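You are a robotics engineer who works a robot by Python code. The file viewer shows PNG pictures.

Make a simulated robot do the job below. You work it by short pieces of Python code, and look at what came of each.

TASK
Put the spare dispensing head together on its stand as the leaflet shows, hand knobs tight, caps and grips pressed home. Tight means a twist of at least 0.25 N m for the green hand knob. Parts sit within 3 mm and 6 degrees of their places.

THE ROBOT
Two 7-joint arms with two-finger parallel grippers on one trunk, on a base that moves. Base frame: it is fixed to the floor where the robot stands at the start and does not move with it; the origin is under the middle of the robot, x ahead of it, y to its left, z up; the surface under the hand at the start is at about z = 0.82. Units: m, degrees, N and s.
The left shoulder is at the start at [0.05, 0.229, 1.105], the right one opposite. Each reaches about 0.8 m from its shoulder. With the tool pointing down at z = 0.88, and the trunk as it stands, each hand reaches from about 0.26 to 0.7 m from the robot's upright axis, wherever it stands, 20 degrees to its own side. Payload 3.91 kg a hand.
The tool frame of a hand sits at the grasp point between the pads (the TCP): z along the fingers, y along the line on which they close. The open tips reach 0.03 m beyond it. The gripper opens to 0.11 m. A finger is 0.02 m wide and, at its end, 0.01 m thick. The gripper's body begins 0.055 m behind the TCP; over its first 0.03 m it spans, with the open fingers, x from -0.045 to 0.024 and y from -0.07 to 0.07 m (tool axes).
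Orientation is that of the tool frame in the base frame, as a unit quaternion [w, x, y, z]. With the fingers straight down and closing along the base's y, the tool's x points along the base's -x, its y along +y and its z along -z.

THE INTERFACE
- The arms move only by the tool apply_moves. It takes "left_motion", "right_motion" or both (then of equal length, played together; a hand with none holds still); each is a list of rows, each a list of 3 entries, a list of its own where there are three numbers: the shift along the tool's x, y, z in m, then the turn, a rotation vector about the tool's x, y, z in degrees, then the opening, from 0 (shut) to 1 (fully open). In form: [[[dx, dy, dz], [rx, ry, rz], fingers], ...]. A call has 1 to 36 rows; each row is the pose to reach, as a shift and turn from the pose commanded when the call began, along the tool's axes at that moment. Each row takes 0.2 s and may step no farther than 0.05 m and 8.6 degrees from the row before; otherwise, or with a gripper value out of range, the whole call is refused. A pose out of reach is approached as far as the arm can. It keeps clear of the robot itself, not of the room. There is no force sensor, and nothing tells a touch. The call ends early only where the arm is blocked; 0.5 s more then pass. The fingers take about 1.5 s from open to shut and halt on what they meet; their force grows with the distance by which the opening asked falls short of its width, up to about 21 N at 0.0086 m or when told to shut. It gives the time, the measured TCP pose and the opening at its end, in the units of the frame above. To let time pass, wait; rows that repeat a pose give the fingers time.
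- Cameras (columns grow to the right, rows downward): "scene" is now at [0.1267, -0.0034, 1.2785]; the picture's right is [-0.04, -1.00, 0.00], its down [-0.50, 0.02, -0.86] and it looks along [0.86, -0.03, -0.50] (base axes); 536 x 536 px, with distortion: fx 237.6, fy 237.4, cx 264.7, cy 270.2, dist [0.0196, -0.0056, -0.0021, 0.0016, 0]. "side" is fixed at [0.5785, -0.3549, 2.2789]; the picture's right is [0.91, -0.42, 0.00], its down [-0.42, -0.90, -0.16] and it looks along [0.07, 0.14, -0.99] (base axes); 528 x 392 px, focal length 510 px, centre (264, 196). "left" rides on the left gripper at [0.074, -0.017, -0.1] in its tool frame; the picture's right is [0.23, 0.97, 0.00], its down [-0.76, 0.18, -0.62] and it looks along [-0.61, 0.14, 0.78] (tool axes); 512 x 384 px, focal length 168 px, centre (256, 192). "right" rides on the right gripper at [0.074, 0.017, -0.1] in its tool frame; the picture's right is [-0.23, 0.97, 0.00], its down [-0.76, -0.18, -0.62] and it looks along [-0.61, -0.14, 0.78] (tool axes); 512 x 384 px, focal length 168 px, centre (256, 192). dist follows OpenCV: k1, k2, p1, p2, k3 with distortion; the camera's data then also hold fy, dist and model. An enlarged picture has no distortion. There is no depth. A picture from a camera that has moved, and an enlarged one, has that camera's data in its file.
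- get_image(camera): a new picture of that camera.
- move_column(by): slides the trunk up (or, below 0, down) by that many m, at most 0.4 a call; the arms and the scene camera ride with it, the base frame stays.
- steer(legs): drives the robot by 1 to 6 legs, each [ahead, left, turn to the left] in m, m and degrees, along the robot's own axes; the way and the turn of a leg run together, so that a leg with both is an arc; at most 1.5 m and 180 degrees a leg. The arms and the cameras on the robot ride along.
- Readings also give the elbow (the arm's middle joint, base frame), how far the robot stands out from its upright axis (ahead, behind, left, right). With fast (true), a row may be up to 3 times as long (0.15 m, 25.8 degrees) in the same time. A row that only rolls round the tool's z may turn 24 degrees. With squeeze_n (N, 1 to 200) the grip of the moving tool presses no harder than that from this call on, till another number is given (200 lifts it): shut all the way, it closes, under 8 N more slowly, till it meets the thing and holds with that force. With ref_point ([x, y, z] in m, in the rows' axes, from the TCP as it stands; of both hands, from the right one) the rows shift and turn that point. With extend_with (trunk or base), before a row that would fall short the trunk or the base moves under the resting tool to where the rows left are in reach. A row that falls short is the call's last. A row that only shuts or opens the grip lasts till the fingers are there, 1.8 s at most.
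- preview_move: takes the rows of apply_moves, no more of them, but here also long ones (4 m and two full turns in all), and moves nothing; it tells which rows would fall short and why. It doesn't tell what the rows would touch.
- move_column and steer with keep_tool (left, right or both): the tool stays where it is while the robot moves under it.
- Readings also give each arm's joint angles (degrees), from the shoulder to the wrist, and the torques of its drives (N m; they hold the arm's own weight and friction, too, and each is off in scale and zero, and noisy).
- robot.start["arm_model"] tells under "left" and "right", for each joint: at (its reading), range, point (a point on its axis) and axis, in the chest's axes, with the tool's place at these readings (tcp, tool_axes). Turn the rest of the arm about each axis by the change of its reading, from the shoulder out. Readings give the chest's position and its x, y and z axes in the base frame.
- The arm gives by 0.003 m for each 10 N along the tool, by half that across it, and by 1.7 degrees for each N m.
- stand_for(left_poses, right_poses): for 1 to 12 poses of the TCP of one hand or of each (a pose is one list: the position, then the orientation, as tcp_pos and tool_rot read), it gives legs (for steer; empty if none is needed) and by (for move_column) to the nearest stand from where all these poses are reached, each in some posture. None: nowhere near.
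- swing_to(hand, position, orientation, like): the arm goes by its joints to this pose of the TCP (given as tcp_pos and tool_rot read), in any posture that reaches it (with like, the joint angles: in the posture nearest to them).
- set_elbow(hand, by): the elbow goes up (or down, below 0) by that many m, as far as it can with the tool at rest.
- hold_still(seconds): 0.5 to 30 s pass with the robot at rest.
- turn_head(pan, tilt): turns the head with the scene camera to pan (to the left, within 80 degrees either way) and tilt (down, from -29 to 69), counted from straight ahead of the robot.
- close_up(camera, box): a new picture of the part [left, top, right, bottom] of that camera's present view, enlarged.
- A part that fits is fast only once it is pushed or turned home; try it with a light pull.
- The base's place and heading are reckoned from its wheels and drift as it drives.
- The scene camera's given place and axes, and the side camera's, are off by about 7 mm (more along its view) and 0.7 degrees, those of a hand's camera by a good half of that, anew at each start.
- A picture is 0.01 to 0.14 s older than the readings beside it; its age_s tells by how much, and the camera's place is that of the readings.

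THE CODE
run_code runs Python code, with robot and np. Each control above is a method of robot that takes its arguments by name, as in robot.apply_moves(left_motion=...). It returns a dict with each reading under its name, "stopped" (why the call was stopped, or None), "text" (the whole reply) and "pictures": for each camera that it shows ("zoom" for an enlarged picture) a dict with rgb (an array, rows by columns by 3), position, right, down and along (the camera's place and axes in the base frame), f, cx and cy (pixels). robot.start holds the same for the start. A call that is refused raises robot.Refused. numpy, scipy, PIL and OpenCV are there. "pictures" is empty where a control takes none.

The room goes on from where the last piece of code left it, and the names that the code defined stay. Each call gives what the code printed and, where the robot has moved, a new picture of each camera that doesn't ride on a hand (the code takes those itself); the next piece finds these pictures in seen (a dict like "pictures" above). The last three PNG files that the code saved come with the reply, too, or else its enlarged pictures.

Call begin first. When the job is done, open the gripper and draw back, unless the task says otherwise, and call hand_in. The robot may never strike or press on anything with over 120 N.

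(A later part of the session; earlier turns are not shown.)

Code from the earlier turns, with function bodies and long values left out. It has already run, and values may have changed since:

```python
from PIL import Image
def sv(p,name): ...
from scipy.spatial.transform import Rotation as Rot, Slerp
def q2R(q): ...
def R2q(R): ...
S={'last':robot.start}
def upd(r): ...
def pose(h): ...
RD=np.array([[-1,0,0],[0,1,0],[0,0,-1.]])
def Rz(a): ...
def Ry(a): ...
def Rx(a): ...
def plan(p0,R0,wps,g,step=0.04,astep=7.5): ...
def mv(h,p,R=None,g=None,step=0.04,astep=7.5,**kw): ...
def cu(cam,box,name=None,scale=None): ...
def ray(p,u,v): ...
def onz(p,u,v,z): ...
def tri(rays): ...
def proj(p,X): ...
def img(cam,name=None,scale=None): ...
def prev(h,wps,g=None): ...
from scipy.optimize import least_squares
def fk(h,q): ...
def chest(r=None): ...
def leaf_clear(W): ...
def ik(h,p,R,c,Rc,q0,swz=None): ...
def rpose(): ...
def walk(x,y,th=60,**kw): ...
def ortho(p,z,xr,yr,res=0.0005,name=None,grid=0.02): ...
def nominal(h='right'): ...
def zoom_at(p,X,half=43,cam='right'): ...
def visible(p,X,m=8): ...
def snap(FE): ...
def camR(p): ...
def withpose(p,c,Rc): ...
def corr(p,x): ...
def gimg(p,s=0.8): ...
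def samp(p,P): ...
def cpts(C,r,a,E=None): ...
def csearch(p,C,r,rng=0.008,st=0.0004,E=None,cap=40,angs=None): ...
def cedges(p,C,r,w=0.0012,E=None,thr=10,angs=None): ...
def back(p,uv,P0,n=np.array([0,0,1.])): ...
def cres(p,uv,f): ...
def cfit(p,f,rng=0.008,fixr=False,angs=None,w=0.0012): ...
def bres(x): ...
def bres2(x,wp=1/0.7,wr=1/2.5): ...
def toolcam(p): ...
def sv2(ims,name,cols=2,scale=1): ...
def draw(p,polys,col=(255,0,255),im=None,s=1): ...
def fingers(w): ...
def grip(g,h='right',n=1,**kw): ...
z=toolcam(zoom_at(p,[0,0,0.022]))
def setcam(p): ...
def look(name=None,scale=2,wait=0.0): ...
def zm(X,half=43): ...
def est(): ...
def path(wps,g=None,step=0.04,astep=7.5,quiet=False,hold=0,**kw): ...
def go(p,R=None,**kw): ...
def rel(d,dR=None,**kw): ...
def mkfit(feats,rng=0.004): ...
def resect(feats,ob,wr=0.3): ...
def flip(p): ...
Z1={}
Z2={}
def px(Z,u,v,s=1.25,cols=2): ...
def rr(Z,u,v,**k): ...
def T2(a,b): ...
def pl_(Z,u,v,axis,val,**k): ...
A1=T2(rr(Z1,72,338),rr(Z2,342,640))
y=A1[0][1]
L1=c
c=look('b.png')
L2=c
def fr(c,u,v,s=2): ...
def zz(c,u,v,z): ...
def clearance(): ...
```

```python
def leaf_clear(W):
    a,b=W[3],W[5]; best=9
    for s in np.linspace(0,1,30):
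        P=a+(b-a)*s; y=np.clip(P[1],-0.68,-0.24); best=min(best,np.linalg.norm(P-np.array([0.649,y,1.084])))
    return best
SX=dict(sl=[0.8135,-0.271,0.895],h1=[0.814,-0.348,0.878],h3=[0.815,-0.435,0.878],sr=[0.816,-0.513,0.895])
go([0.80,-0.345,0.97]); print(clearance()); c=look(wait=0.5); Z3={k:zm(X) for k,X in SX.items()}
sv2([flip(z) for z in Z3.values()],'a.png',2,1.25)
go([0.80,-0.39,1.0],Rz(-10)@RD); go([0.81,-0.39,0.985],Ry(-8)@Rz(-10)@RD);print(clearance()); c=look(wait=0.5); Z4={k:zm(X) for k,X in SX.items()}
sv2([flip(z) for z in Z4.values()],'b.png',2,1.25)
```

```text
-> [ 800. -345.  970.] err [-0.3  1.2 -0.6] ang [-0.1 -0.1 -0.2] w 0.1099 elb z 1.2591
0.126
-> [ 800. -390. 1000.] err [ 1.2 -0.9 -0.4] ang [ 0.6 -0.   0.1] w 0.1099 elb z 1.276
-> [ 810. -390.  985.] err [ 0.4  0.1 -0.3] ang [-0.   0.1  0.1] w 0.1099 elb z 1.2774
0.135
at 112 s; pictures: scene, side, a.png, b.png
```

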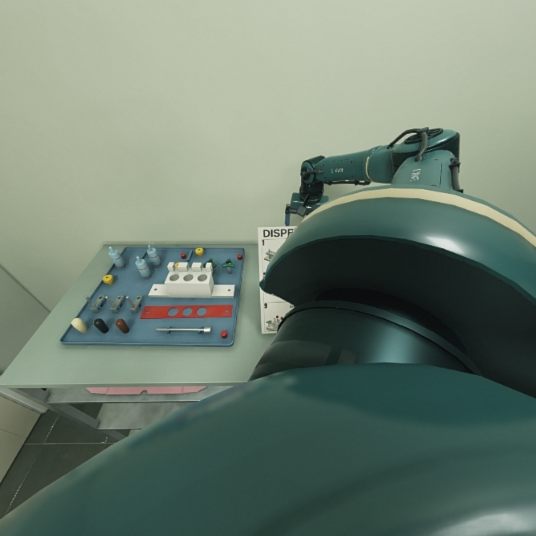

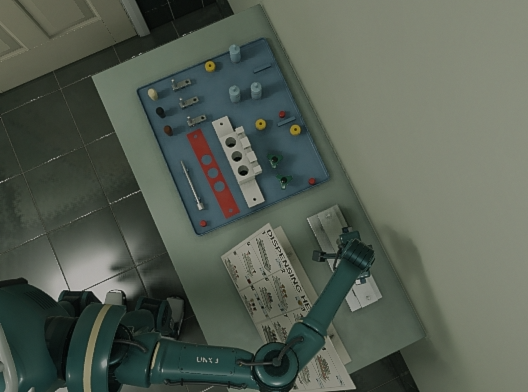

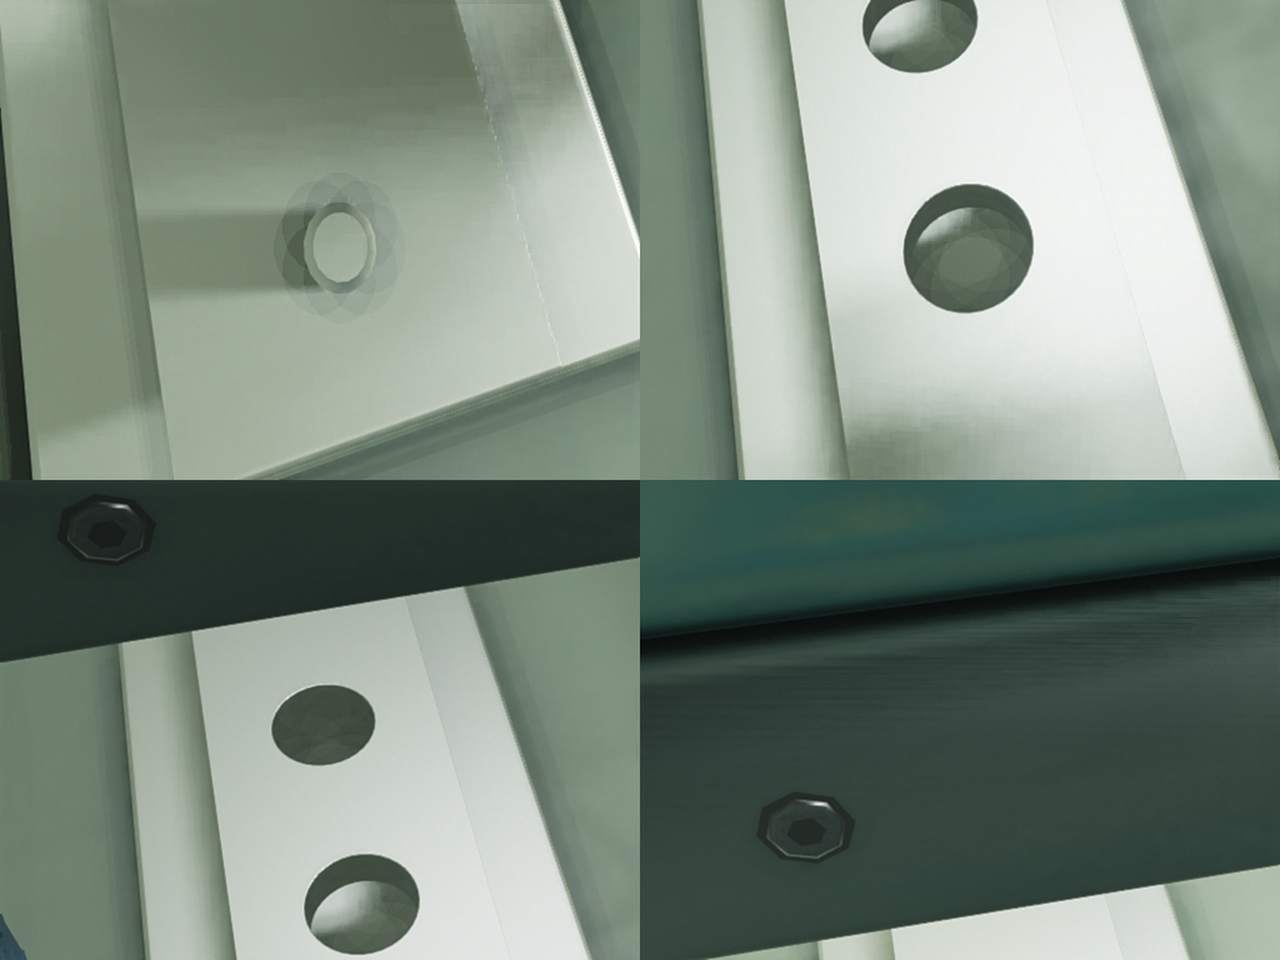

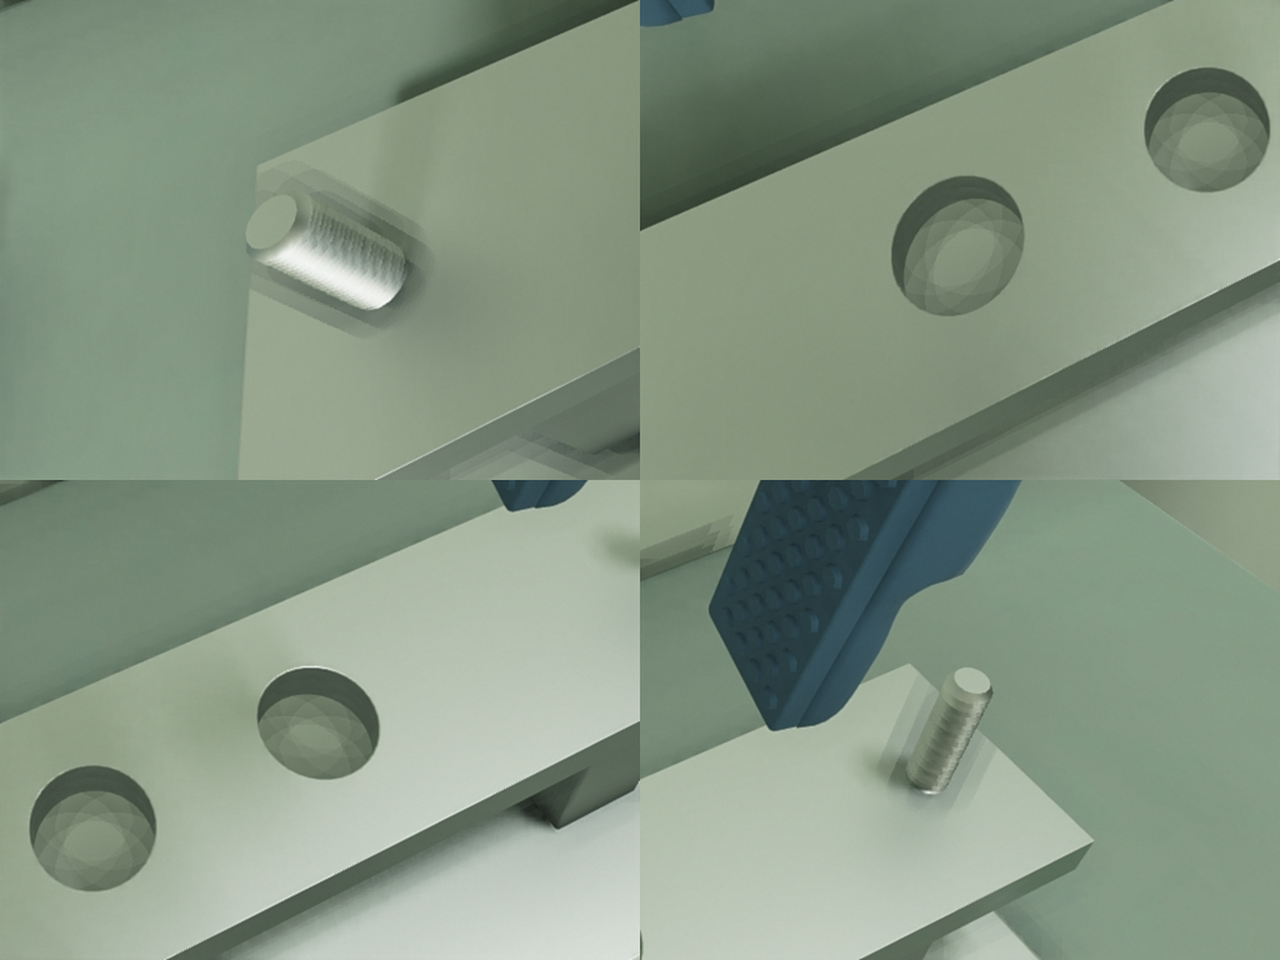

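```python
PIT=0.0436; STUD=0.1208
def W_(T,X): return np.array(T[:3])+Rz(T[3])@np.array(X,float)
def feat(T,m): return np.array([*W_(T,m[:3]),m[3]])
def fitobj(model,T0,rng=0.005,zs=None,zsd=5.0,yawsd=5.0,minn=35,usemask=True,angs=None,freer=True,show=None):
    ob=[]; T0=np.array(T0,float)
    for k,m in model.items():
        f=feat(T0,m)
        if zs is None:
            if usemask and not visible(S['full'],f[:3],3): continue
            z=zm(f[:3])
        else:
            if k not in zs: continue
            z=zs[k]
        g,uv,n=cfit(z,f,rng,angs=angs)
        if g is not None and n>=minn and abs(g[3]-m[3])<0.06*m[3]+0.0003: ob.append((k,z,uv,g,n))
    if not ob: print('no features'); return None
    def f(x):
        T=T0+x[:4]*[1e-3,1e-3,1e-3,1]; out=[]
        for i,(k,z,uv,g,n) in enumerate(ob):
            ff=feat(T,model[k]); ff[3]+=x[4]/1000; out.append(cres(z,uv[::2],ff)/0.15)
        return np.concatenate(out+[[x[2]/zsd,x[3]/yawsd,x[4]/(0.3 if freer else 0.01)]])
    s=least_squares(f,np.zeros(5),loss='soft_l1'); T=T0+s.x[:4]*[1e-3,1e-3,1e-3,1]
    print(' fit',(T*[1000,1000,1000,1]).round(2),'dr %.2f'%s.x[4],'rms %.3f'%(0.15*np.sqrt(np.mean(s.fun[:-3]**2))),[(o[0],o[4]) for o in ob])
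    S['ob']=ob
    if show: sv2([draw(z,[cpts(feat(T,m)[:3],np.full(61,m[3]),np.linspace(0,2*np.pi,61)) for m in model.values()])[::-1,::-1] for k,z,uv,g,n in ob],show,min(3,len(ob)))
    return T
for Z in (Z3,Z4): print([ (cfit(Z[k],[*X,0.0105],0.005)[0]*1000).round(2) for k,X in (('h1',SX['h1']),('h1',[0.8145,-0.3915,0.878]),('h3',SX['h3']))])
MS={'h1':[0,PIT,0,0.0103],'h2':[0,0,0,0.0103],'h3':[0,-PIT,0,0.0103]}
for Z in (Z3,Z4): TS=fitobj(MS,[0.8145,-0.3915,0.878,0.5],zs={'h1':Z['h1'],'h2':Z['h3'],'h3':Z['h3']})
print('stud top',T2(rr(Z3,340,247),rr(Z4,272,222)))
for nm,uv,sy in (('sl',(272,222),1),('sr',(972,681),-1)):
    o,d=rr(Z4,*uv); P=W_(TS,[0,sy*STUD,0]); x,e=tri([(o,d),(P,np.array([0,0,1.]))]); print(nm,((x-P)*1000).round(2),e)
for uv in ((258,166),(908,662),(1093,841)): print((Rz(TS[3]).T@(pl_(Z4,*uv,2,TS[2]*1000)-TS[:3]*1000)).round(1))
Image.new('RGB',(8,8)).save('n.png')
```

```text
[array([ 812.96, -346.8 ,  878.  ,   10.55]), array([ 813.6 , -390.12,  878.  ,   10.51]), array([ 814.2, -433.5,  878. ,   10.5])]
[array([ 813.83, -347.64,  878.  ,   10.47]), array([ 814.45, -390.89,  878.  ,   10.48]), array([ 815.11, -434.11,  878.  ,   10.48])]
 fit [ 8.1357e+02 -3.9082e+02  8.7687e+02  8.3000e-01] dr 0.28 rms 0.051 [('h1', 90), ('h2', 89), ('h3', 90)]
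 fit [ 8.1518e+02 -3.9112e+02  8.7630e+02  8.5000e-01] dr 0.26 rms 0.032 [('h1', 90), ('h2', 90), ('h3', 90)]
stud top (array([ 812.4, -270.4,  907.2]), 0.55)
sl [-0.06  0.06 29.9 ] [0.09, 0.09]
sr [1.000e-02 1.000e-02 2.983e+01] [0.02, 0.02]
[ 23.7 138.7  -0. ]
[  24.3 -138.5   -0. ]
[ -23.5 -138.2   -0. ]
at 112 s; pictures: n.png
```

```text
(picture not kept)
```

```python
AA=np.linspace(0,2*np.pi,73)
def rings(C,prof): return [cpts(np.array(C)+[0,0,z/1000],np.full(73,r/1000),AA) for r,z in prof]
def ov(p,polys,col=(255,0,255),s=1): return draw(p,polys,col,s=s)[::-1,::-1]
g=cfit(Z2['n1'],[0.7533,0.0574,0.855,0.004],0.003)[0]; print(g*1000); g1=cfit(Z2['n1'],[*g[:3],0.012],0.001)[0]; print(g1*1000)
g2=cfit(Z2['n2'],[0.8378,0.0012,0.855,0.004],0.003)[0]; print(g2*1000)
g3=cfit(Z1['cap'],[0.8378,0.0012,0.855,0.004],0.003)[0]; print(g3*1000)
NP=[(12,0),(14,-2),(14,-13),(9.7,-25),(7.7,-28)]
kp=[(8.5,0),(8,-49),(8,-15)]
o,d=rr(Z2,936,147); K=o+d*(0.8768-o[2])/d[2]
sv2([ov(Z2['n1'],rings(g[:3],NP)),ov(Z2['n2'],rings(g2[:3],NP)),ov(Z1['cap'],rings(g3[:3],NP)),ov(Z2['k1'],rings(K,kp))],'a.png',2,1.25)
```

```text
[753.87959571  56.77092752 855.           4.38642252]
[753.87472946  56.75830857 855.          12.90750636]
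[ 8.38504248e+02 -6.02772085e-02  8.55000000e+02  4.36851331e+00]
[837.00492977   1.18778914 855.           4.32712102]
at 112 s; pictures: a.png
```

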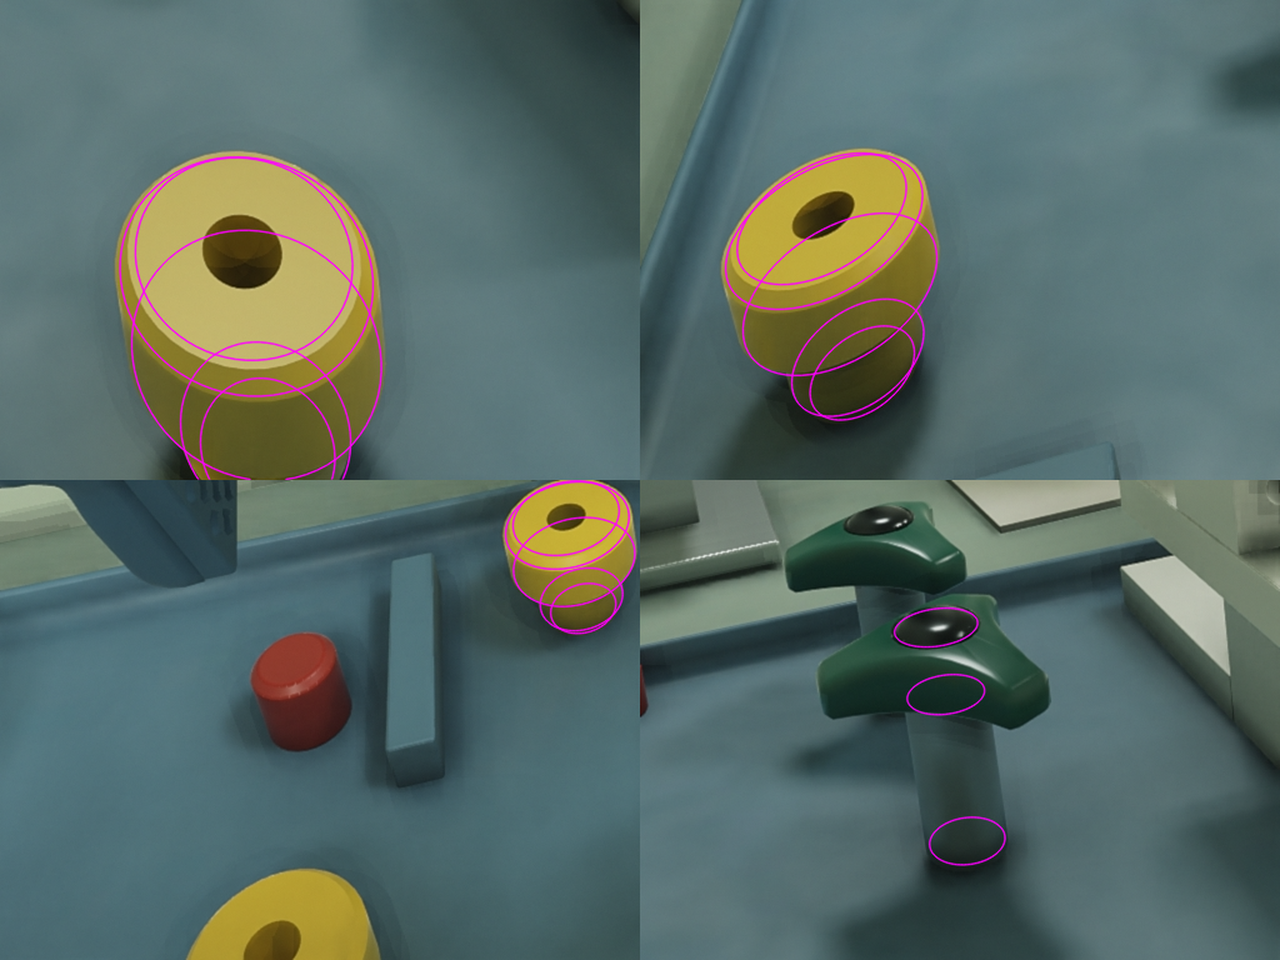

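```python
R90=Rz(-90)@RD
def travel(yr,R=R90,xr=0.042,z=1.13,th=64):
    p,Rn=est()
    if p[2]<z-0.06: go([p[0],p[1],z-0.05],quiet=True)
    y0=rpose()[1]
    go([0.775,y0-0.07,z],R,quiet=True)
    walk(xr,yr,th); look()
def loc(C,r,rng=0.006,rs=(),angs=None,show=None):
    z=zm(C); g,uv,n=cfit(z,[*C,r],rng,angs=angs); 
    out=[(g*1000).round(2),n]
    for r2 in rs:
        g2,_,n2=cfit(z,[*g[:3],r2],0.0008); out+=[(g2*1000).round(2) if g2 is not None else None,n2]
    print(' loc',*out); S['z']=z
    if show: Image.fromarray(ov(z,[cpts(g[:3],np.full(73,g[3]),AA)])).save(show)
    return g
def totool(X): p,R=est(); return R.T@(np.array(X)-p)
travel(0.10)
go([0.754,0.057,0.93],R90,g=0.42); look('a.png',1)
g=loc([0.754,0.057,0.855],0.0129,0.02,rs=(0.00435,),show='b.png')
```

```text
robot [0.0276, 0.1043, 64.1] stop None
-> [754.  57. 930.] err [-4.6 -3.8  1.2] ang [-0.2  0.2  0.2] w 0.0459 elb z 1.2749
 loc [749.56  60.12 855.    13.26] 57 [749.7   60.6  855.     4.37] 90
at 120 s; pictures: scene, side, a.png, b.png
```

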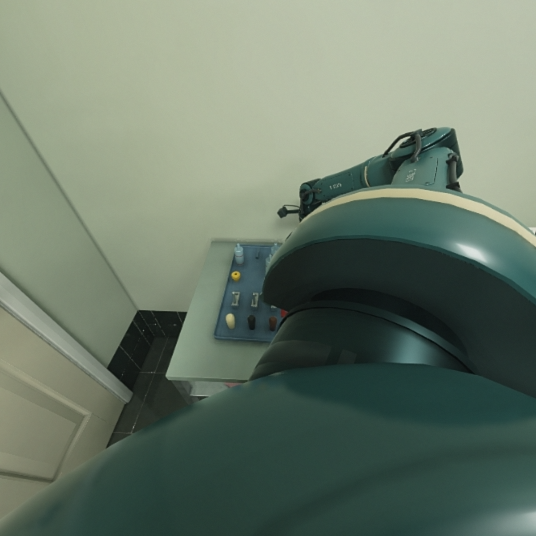

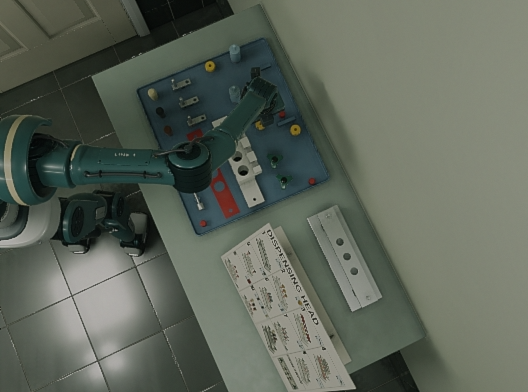

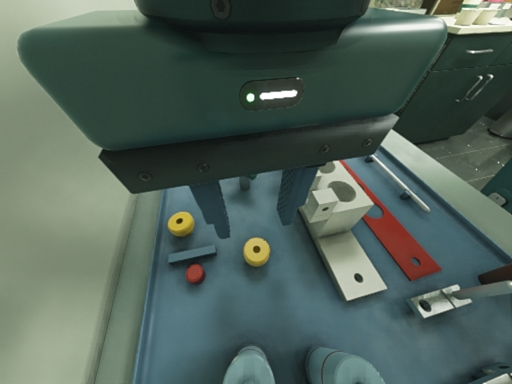

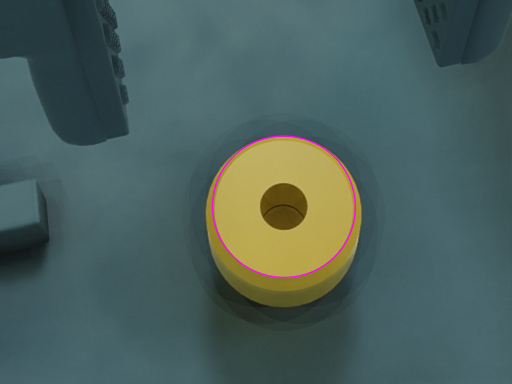

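```python
def servo_pick(C,r,depth,R,hs=(0.042,),rng=0.006,tol=0.0005,off=(0,0,0),maxit=3):
    # C: top-centre guess; the top ends at tool z = depth
    C=np.array(C,float); off=np.array(off,float)
    for h in hs:
        go(C+off+[0,0,h],R,quiet=True); look(); C=loc(C,r,rng)[:3]
    go(C+off+[0,0,depth],R,quiet=True)
    for i in range(maxit):
        look(); C=loc(C,r,0.003)[:3]; e=C+off+[0,0,depth]-est()[0]; print('  resid',(e*1000).round(2))
        if np.abs(e[:2]).max()<tol*1.3 and abs(e[2])<0.0012: break
        if i<maxit-1: go(C+off+[0,0,depth],R,quiet=True)
    return C
def inhand(zt,r,rng=0.004,xy=(0,0),show=None,angs=None):
    # circle normal to the tool axis at tool z = zt
    z=toolcam(zoom_at(toolcam(S['full']),[xy[0],xy[1],zt])); g,uv,n=cfit(z,[xy[0],xy[1],zt,r],rng,angs=angs)
    print(' in hand',(g*1000).round(2),n); S['z']=z
    if show: Image.fromarray(ov(z,[cpts(g[:3],np.full(73,g[3]),AA)])).save(show)
    return g
C=servo_pick([0.7497,0.0606,0.855],0.00437,0.019,R90)
grip(0.0,squeeze_n=15); look(); g=inhand(0.019,0.00437)
rel([0,0,0.05]); look(); gN=inhand(0.019,0.00437,show='a.png')
```

```text
Traceback (most recent call last):
  File "code30", line 19, in <module>
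    C=servo_pick([0.7497,0.0606,0.855],0.00437,0.019,R90)
  File "code30", line 6, in servo_pick
    go(C+off+[0,0,h],R,quiet=True); look(); C=loc(C,r,rng)[:3]
                                              ~~~^^^^^^^^^
  File "code29", line 11, in loc
    out=[(g*1000).round(2),n]
          ~^~~~~
TypeError: unsupported operand type(s) for *: 'NoneType' and 'int'
at 122 s; pictures: scene, side, 458_zoom.png
```

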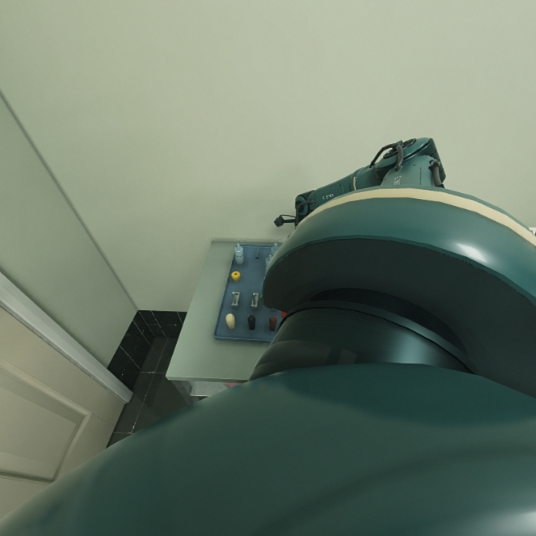

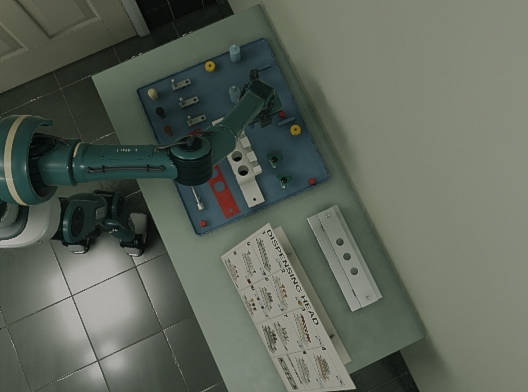

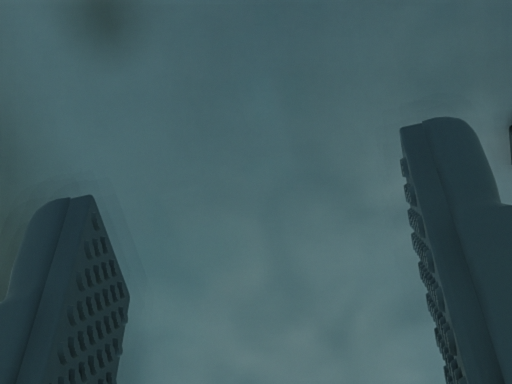

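```python
print(est()[0],pose('right')[0],S['last']['text'])
c=look('a.png'); print(est()[0], proj(c,[0.7497,0.0606,0.855]))
p=cu('side',[200,60,330,190],'b.png',1)
```

```text
[0.75040309 0.0631704  0.89722985] [0.7491 0.0622 0.8977] t: 121.5
left_tcp_pos: [-0.0745, 0.5115, 1.1494]
left_tool_rot: [0.004, -0.601, 0.799, 0.0]
left_gripper_width: 0.1097
left_joint angles: [88.5, 72.6, -73.3, 133.2, -79.9, 101.1, -108.5]
left_joint torques: [6.32, -0.51, 5.44, 0.11, 0.15, 0.08, -0.03]
left_elbow: [-0.3691, 0.4817, 1.2748]
right_tcp_pos: [0.7491, 0.0622, 0.8977]
right_tool_rot: [0.002, 0.709, 0.705, 0.002]
right_gripper_width: 0.0459
right_joint angles: [48.0, 89.6, -87.1, 68.2, -73.8, 53.8, -52.4]
right_joint torques: [2.9, 7.18, 5.43, -3.17, 0.31, 0.04, 0.02]
right_elbow: [0.54, -0.0706, 1.2596]
right joints allow a turn about the tool's z of: [220.0, -120.0]
trunk travel left (down, up): [-0.493, 0.01]
robot x, y, heading: [0.0276, 0.1046, 64.1]
stands out: [0.376, 0.295, 0.583, 0.728]
chest position: [0.027, 0.1069, 1.2735]
chest axes: [[0.4392, 0.8984, 0.0001], [-0.8984, 0.4392, 0.0], [-0.0001, -0.0001, 1.0]]
head pan, tilt: [-60.0, 44.9]
[0.75040309 0.0631704  0.89722985] [256.97020355 157.56540192]
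at 122 s; pictures: a.png, b.png
```

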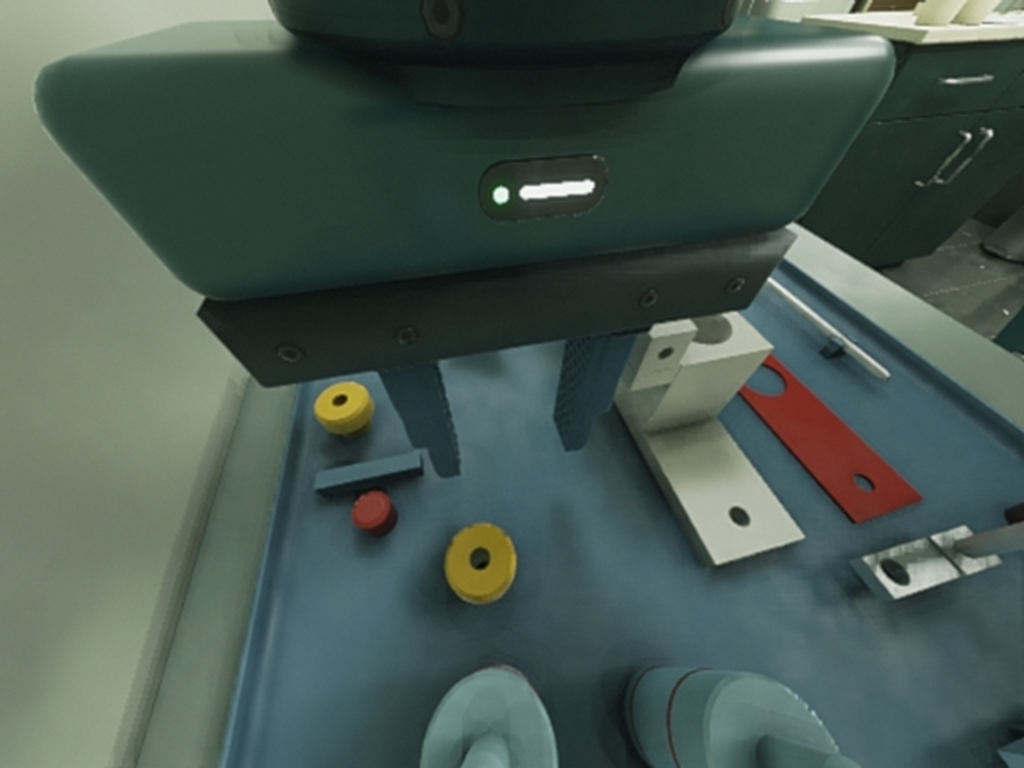

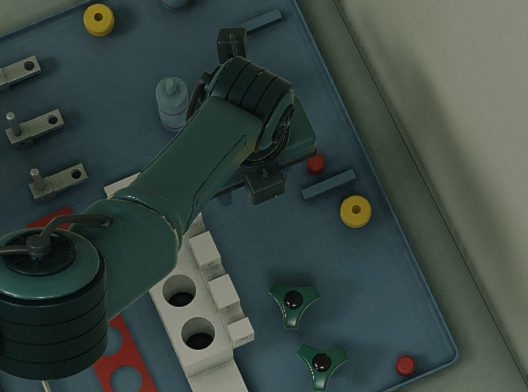

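```python
X=zz(c,480,558,0.855); print(X)
g=loc(X,0.00437,0.004,rs=(0.0129,),show='a.png')
look(wait=1.5); g=loc(g[:3],0.00437,0.004)
print('n2',zz(c,340,400,0.855),'cap',zz(c,372,509,0.845))
```

```text
[0.772 0.103 0.855]
 loc [772.5  103.68 855.     4.35] 90 [772.85 103.12 855.    13.24] 50
 loc [772.44 103.73 855.     4.36] 90
n2 [0.834 0.007 0.855] cap [0.819 0.069 0.845]
at 123 s; pictures: scene, side, a.png
```

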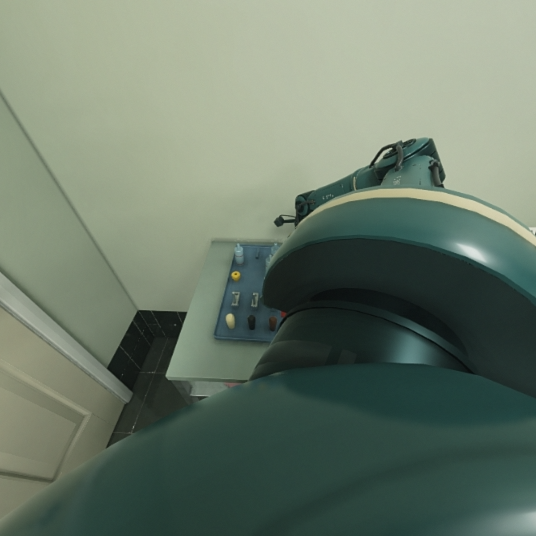

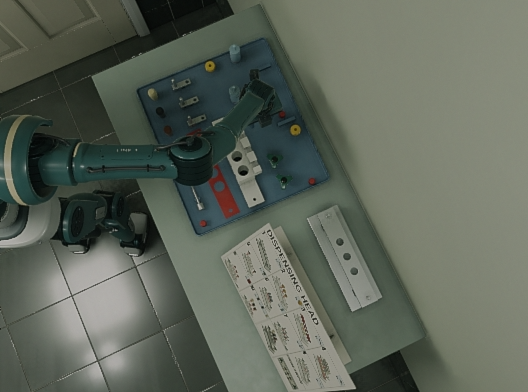

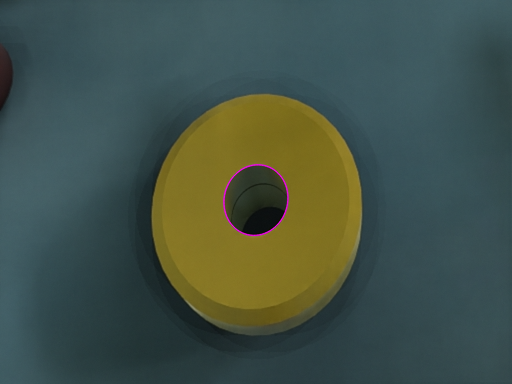

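```python
_loc=loc
def loc(C,r,rng=0.006,rs=(),angs=None,show=None,minn=40):
    z=zm(C); g,uv,n=cfit(z,[*C,r],rng,angs=angs); S['z']=z
    if g is None or n<minn or abs(g[3]-r)>0.05*r+0.0003:
        look('fail.png',1); Image.fromarray(flip(z).astype('uint8')).save('fail2.png'); raise RuntimeError('feature lost %s %s'%(g,n))
    print(' loc',(g*1000).round(2),n)
    if show: Image.fromarray(ov(z,[cpts(g[:3],np.full(73,g[3]),AA)])).save(show)
    return g
go([0.755,0.07,0.91],quiet=True)
C=servo_pick(g[:3],0.00437,0.019,R90)
grip(0.0,squeeze_n=15); look(); g=inhand(0.019,0.00437)
rel([0,0,0.05]); look(); gN=inhand(0.019,0.00437,show='a.png')
```

```text
loc [774.72 104.21 855.     4.36] 90
 loc [772.56 102.41 855.     4.35] 90
  resid [0.18 1.87 2.33]
 loc [772.7  104.09 855.     4.35] 90
  resid [-0.28 -0.89 -0.48]
 loc [773.94 103.92 855.     4.34] 90
  resid [-0.2  -0.37 -0.5 ]
width 0.0278 None
 in hand [2.00e-01 1.00e-02 1.90e+01 4.33e+00] 90
-> [773.5 103.  925.1] err [-0.   2.1  0.4] ang [ 0.  -0.2  0.1] w 0.0278 elb z 1.2462
 in hand [2.10e-01 1.00e-02 1.90e+01 4.32e+00] 90
at 129 s; pictures: scene, side, a.png
```

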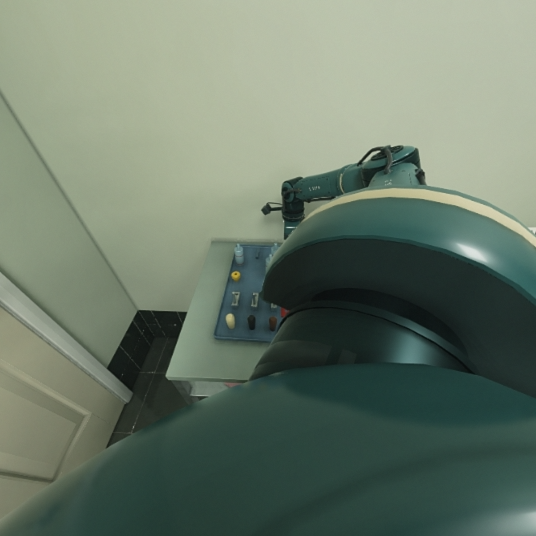

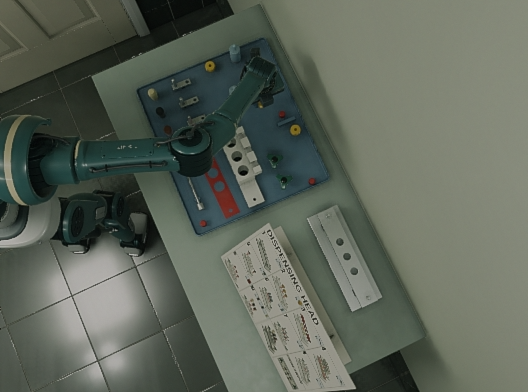

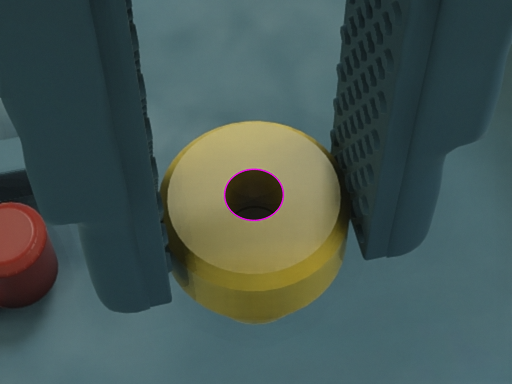

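```python
def findstand(model,T0,rng=0.015,key='h2',**kw):
    f=feat(T0,model[key]); z=zm(f[:3]); C,s=csearch(z,f[:3],f[3],rng,st=0.0005); T=np.array(T0); T[:2]+=(C-f[:3])[:2]
    return fitobj(model,T,0.003,**kw)
MS={'h1':[0,PIT,0,0.01055],'h2':[0,0,0,0.01055],'h3':[0,-PIT,0,0.01055]}
travel(-0.30)
go([0.812,-0.42,0.99],R90); look()
TS=findstand(MS,[0.8145,-0.391,0.8765,0.84],show='a.png',zsd=1); print(clearance(),S['last']['right_joint angles'])
```

```text
robot [0.0346, -0.3074, 63.8] stop None
-> [ 812. -420.  990.] err [-1.9 -0.7  3.7] ang [ 0.2  0.  -0.3] w 0.0278 elb z 1.2797
 fit [ 815.7  -385.66  876.77    1.42] dr -0.00 rms 0.058 [('h1', 89), ('h2', 90), ('h3', 90)]
0.146 [55.3, 95.4, -82.6, 55.6, -71.2, 69.7, -68.9]
at 136 s; pictures: scene, side, a.png
```

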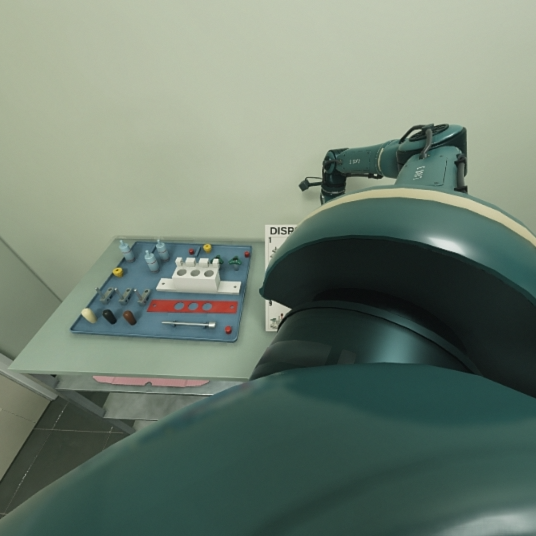

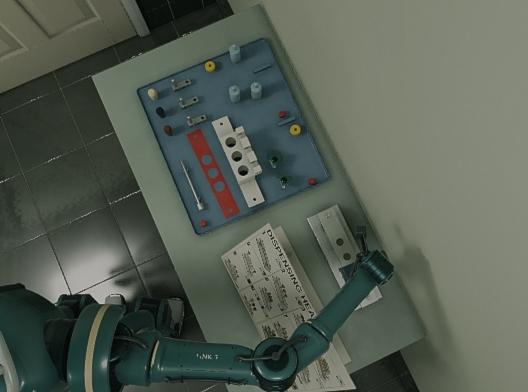

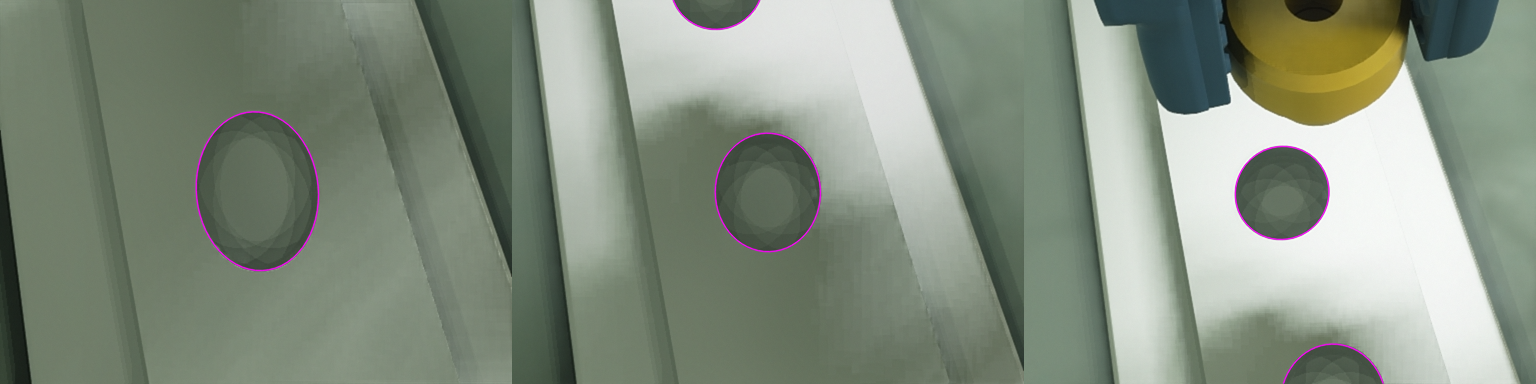

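```python
def refit(model,**kw):
    global TS
    look(); kw.setdefault('zsd',1.5); kw.setdefault('yawsd',0.15); kw.setdefault('freer',False); kw.setdefault('rng',0.003)
    T=fitobj(model,TS,**kw)
    if T is None: look('fail.png',1); raise RuntimeError('stand lost')
    TS=T; return T
def where(tp):
    # tool point tp in the stand frame (mm)
    p,R=est(); return Rz(TS[3]).T@(p+R@np.array(tp)-TS[:3])*1000
def aim(X,tp,Rs,**kw):
    R=Rz(TS[3])@Rs; return go(W_(TS,X)-R@np.array(tp),R,**kw)
def servo(X,tp,Rs,model,tol=0.5,maxit=5,ztol=1.5,**kw):
    X=np.array(X,float)
    for i in range(maxit):
        aim(X,tp,Rs,quiet=True); refit(model,**kw); e=where(tp)-X*1000
        ea=np.degrees(Rot.from_matrix(Rz(TS[3]).T@est()[1]@Rs.T).as_rotvec()); print('  off',e.round(2),ea.round(2))
        if np.abs(e[:2]).max()<tol and abs(e[2])<ztol: break
    return e
tp=[-0.0002,0,0.0197]
M2={k:MS[k] for k in ('h1','h2')}
aim([0,-PIT,0.05],tp,R90,quiet=True); refit(M2)
servo([0,-PIT,0.0315],tp,R90,M2); print(clearance())
rel([0,0,-0.008],step=0.002); refit(M2); print(where(tp)); inhand(0.0197,0.00436,show='a.png')
```

```text
fit [ 815.79 -385.42  876.23    1.35] dr -0.01 rms 0.058 [('h1', 90), ('h2', 87)]
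 fit [ 817.3  -383.92  877.2     1.37] dr -0.01 rms 0.049 [('h1', 90), ('h2', 84)]
  off [ 0.37  1.12 -1.62] [-0.38 -0.39  0.13]
 fit [ 815.56 -384.38  876.55    1.47] dr -0.01 rms 0.050 [('h1', 90), ('h2', 85)]
  off [ 0.36  0.06 -0.24] [0.16 0.12 0.15]
0.103
-> [ 817.1 -427.7  919.5] err [-1.  -0.7 -0.4] ang [0.2 0.2 0. ] w 0.0278 elb z 1.2443
 fit [ 815.47 -385.63  875.67    1.44] dr -0.00 rms 0.046 [('h1', 90), ('h2', 87)]
[  0.94721274 -43.95344455  23.14079291]
 in hand [-0.13 -0.1  19.7   4.37] 90
at 140 s; pictures: scene, side, a.png
```

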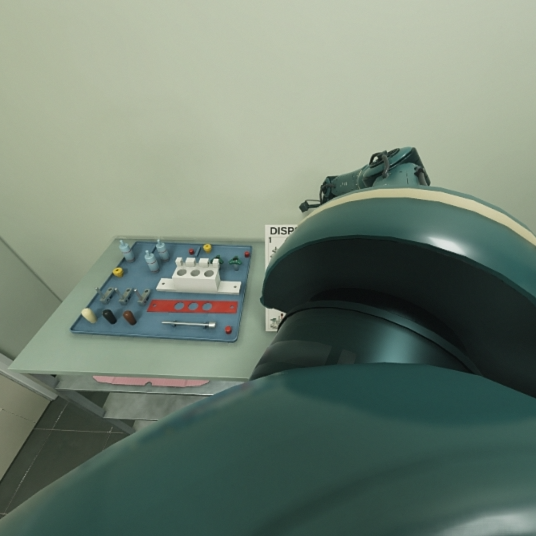

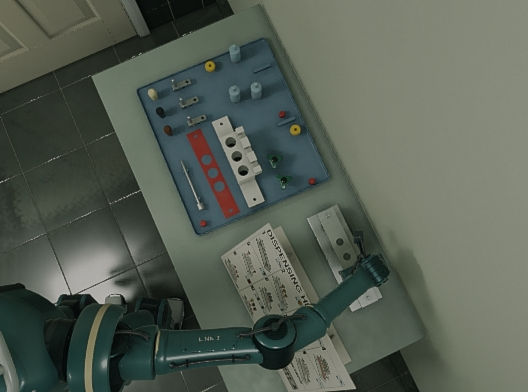

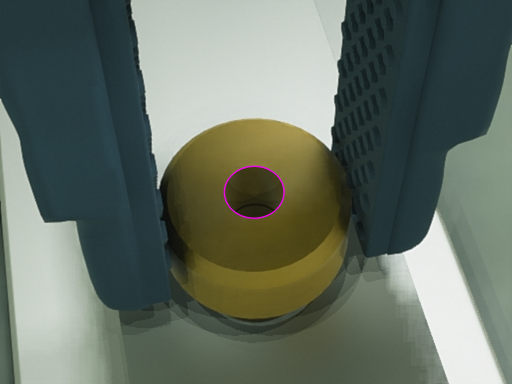

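```python
aim([0.0004,-PIT-0.0002,0.0118],tp,R90,step=0.003); refit(M2); print(where(tp),clearance()); inhand(0.0197,0.00436)
grip(0.40); rel([0,0,0.05]); refit(M2)
g=loc(W_(TS,[0,-PIT,0.013]),0.00436,show='a.png'); print(Rz(TS[3]).T@(g[:3]-TS[:3])*1000)
```

```text
-> [ 817.  -429.2  907.2] err [-0.5  0.9  1.7] ang [ 0.1 -0.1 -0.5] w 0.0279 elb z 1.2392
 fit [ 814.94 -386.27  876.02    1.4 ] dr -0.01 rms 0.047 [('h1', 90), ('h2', 86)]
[  0.55529974 -43.94224574  12.83286387] 0.09
 in hand [-0.12 -0.11 19.7   4.37] 90
width 0.0443 None
-> [ 816.5 -430.   958.6] err [-0.3  3.1 -0.4] ang [-0.  -0.  -0.1] w 0.0443 elb z 1.2658
 fit [ 815.48 -384.05  875.29    1.42] dr -0.01 rms 0.042 [('h1', 90), ('h2', 89)]
 loc [ 816.94 -427.91  888.29    4.32] 90
[  0.38383041 -43.88175148  13.        ]
at 143 s; pictures: scene, side, a.png
```

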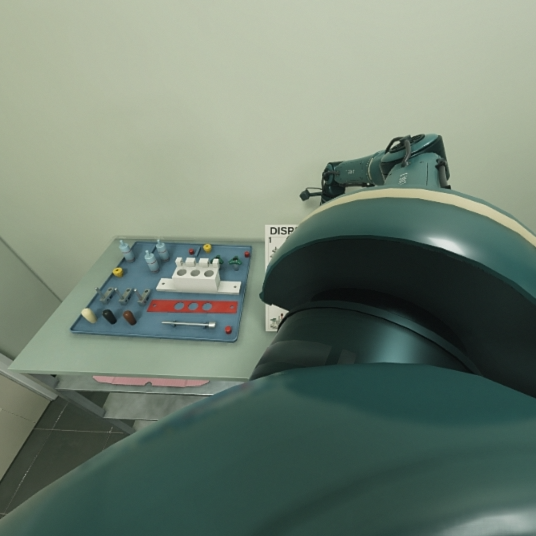

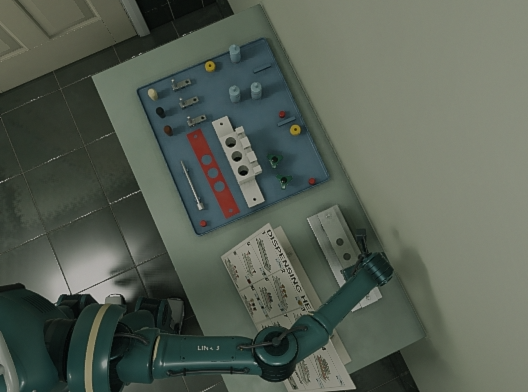

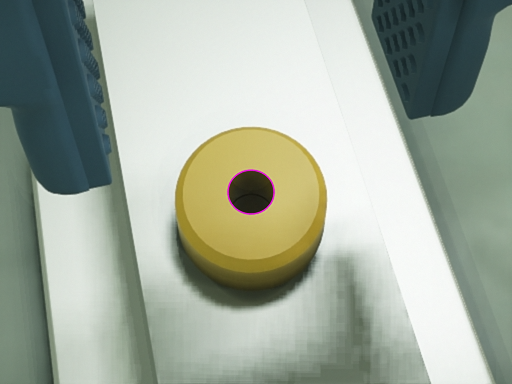

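```python
R0_=RD.copy()
travel(0.06,R=R0_,xr=0.045)
print(prev('right',[([0.835,0.005,0.93],R0_),([0.835,0.005,0.874],R0_)])['text'])
go([0.83,0.003,0.95],R0_,g=0.42); look()
g=loc([0.836,0.004,0.855],0.00436,0.015,show='a.png')
```

```text
robot [0.0429, 0.0651, 63.9] stop None
every row is in reach
-> [830.   3. 950.] err [-2.6  0.6 -2.2] ang [-0.2  0.  -0.2] w 0.0461 elb z 1.2477
 loc [831.12  10.05 855.     4.39] 90
at 151 s; pictures: scene, side, a.png
```

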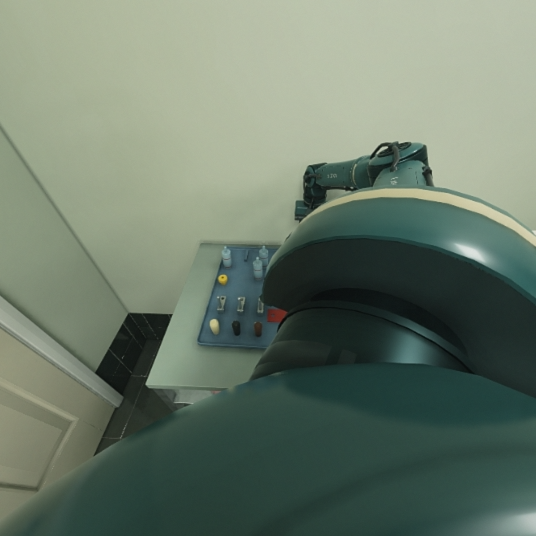

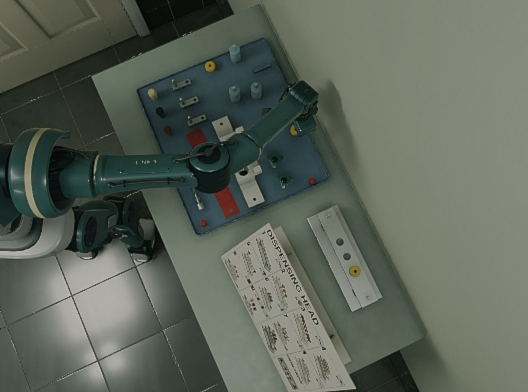

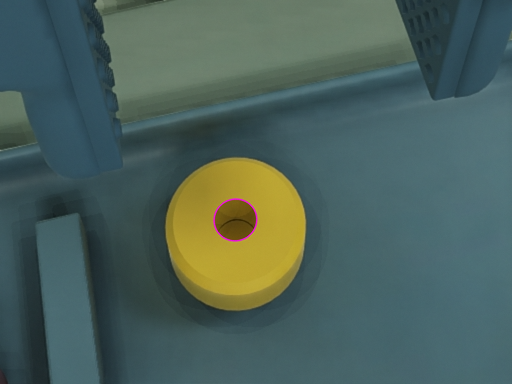

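```python
C=servo_pick(g[:3],0.00436,0.019,R0_)
grip(0.0,squeeze_n=15); look(); 
rel([0,0,0.05]); look(); gN=inhand(0.019,0.00436,show='a.png')
assert S['last']['right_gripper_width']>0.025
travel(-0.30)
go([0.812,-0.38,0.99],R90); look()
TS=findstand(M2,TS,zsd=1); gN=inhand(0.019,0.00436)
```

```text
loc [831.52  10.06 855.     4.4 ] 90
 loc [831.32   9.64 855.     4.37] 90
  resid [0.87 1.49 0.17]
 loc [830.7    8.9  855.     4.35] 90
  resid [-0.84  0.33 -0.67]
 loc [831.33   9.22 855.     4.35] 90
  resid [-1.13  0.67  0.47]
width 0.0285 None
-> [832.6   8.5 923.6] err [ 1.4 -0.3  1.5] ang [ 0.2  0.1 -0. ] w 0.0284 elb z 1.2328
 in hand [ 9.10e-01 -1.00e-02  1.90e+01  4.36e+00] 90
robot [0.0475, -0.2937, 64.1] stop None
-> [ 812. -380.  990.] err [-0.5 -1.6  1.9] ang [ 0.1  0.1 -0. ] w 0.0284 elb z 1.2782
 fit [ 815.56 -380.69  876.58    1.78] dr 0.03 rms 0.062 [('h1', 90), ('h2', 90)]
 in hand [ 9.80e-01 -1.00e-02  1.90e+01  4.34e+00] 90
at 166 s; pictures: scene, side, a.png
```

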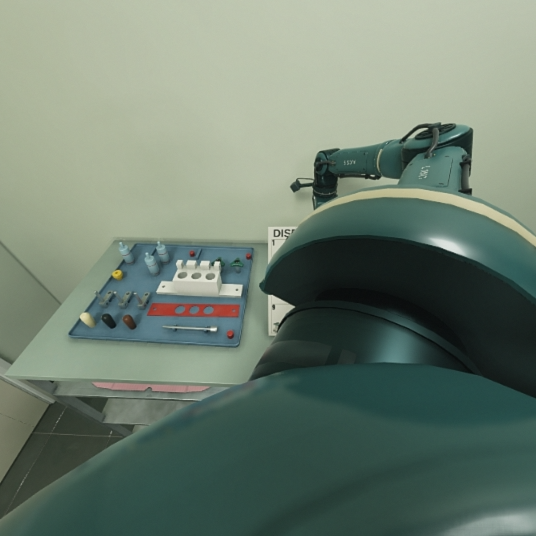

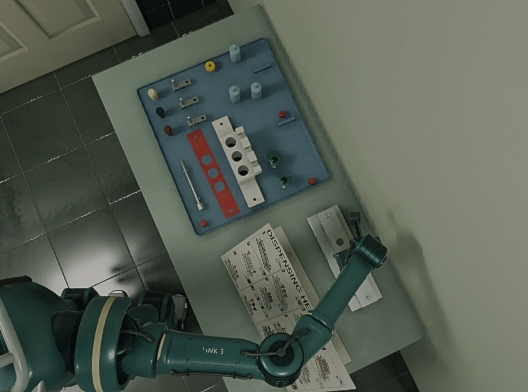

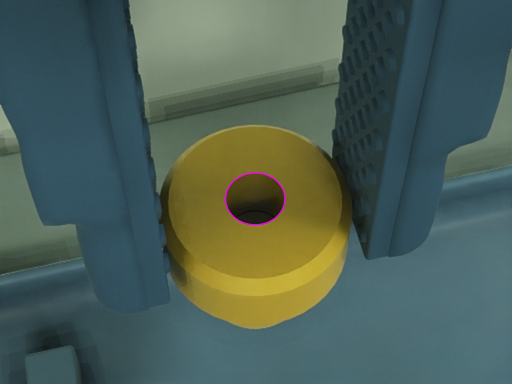

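```python
def seat_nozzle(y,tp,M):
    aim([0,y,0.05],tp,R90,quiet=True); refit(M)
    servo([0,y,0.0315],tp,R90,M)
    rel([0,0,-0.008],step=0.002); refit(M); w=where(tp); print(w); g=inhand(tp[2],0.00436)
    assert abs(g[0]-tp[0])<0.001 and w[2]<25
    aim([np.clip(w[0],-.3,.3)/1000,y+np.clip(w[1]-y*1000,-.3,.3)/1000,0.0118],tp,R90,step=0.003); refit(M); print(where(tp),clearance()); inhand(tp[2],0.00436)
    grip(0.40); rel([0,0,0.05]); refit(M)
    g=loc(W_(TS,[0,y,0.013]),0.00436,show='a.png'); print(Rz(TS[3]).T@(g[:3]-TS[:3])*1000)
M1={'h1':MS['h1']}
seat_nozzle(0,[0.0008,0,0.0193],M1)
z=zm(W_(TS,[0,STUD,0.03])); print(proj(S['full'],W_(TS,[0,STUD,0.03])))
for r_ in (0.003,0.004):
    g,uv,n=cfit(z,[*W_(TS,[0,STUD,0.03]),r_],0.002,w=0.0006); print(Rz(TS[3]).T@(g[:3]-TS[:3])*1000,g[3],n)
```

```text
fit [ 815.92 -381.17  875.49    1.78] dr -0.00 rms 0.034 [('h1', 86)]
 fit [ 815.12 -382.23  875.18    1.78] dr -0.00 rms 0.036 [('h1', 89)]
  off [-0.05  0.3  -2.63] [ 0.12 -0.28  0.08]
 fit [ 813.72 -380.27  875.6     1.78] dr 0.00 rms 0.040 [('h1', 87)]
  off [ 0.13 -0.03  0.29] [-0.25 -0.04  0.05]
-> [ 813.9 -381.   918.7] err [-0.1  1.   0.3] ang [ 0.2 -0.   0.1] w 0.0284 elb z 1.2535
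 fit [ 815.29 -381.53  874.47    1.78] dr -0.00 rms 0.049 [('h1', 89)]
[-0.1088026   0.29817352 25.30285785]
 in hand [ 0.83 -0.05 19.3   4.37] 90
Traceback (most recent call last):
  File "code39", line 11, in <module>
    seat_nozzle(0,[0.0008,0,0.0193],M1)
    ~~~~~~~~~~~^^^^^^^^^^^^^^^^^^^^^^^^
  File "code39", line 6, in seat_nozzle
    assert abs(g[0]-tp[0])<0.001 and w[2]<25
           ^^^^^^^^^^^^^^^^^^^^^^^^^^^^^^^^^
AssertionError
at 169 s; pictures: scene, side, 573_zoom.png, 576_zoom.png, 577_zoom.png
```

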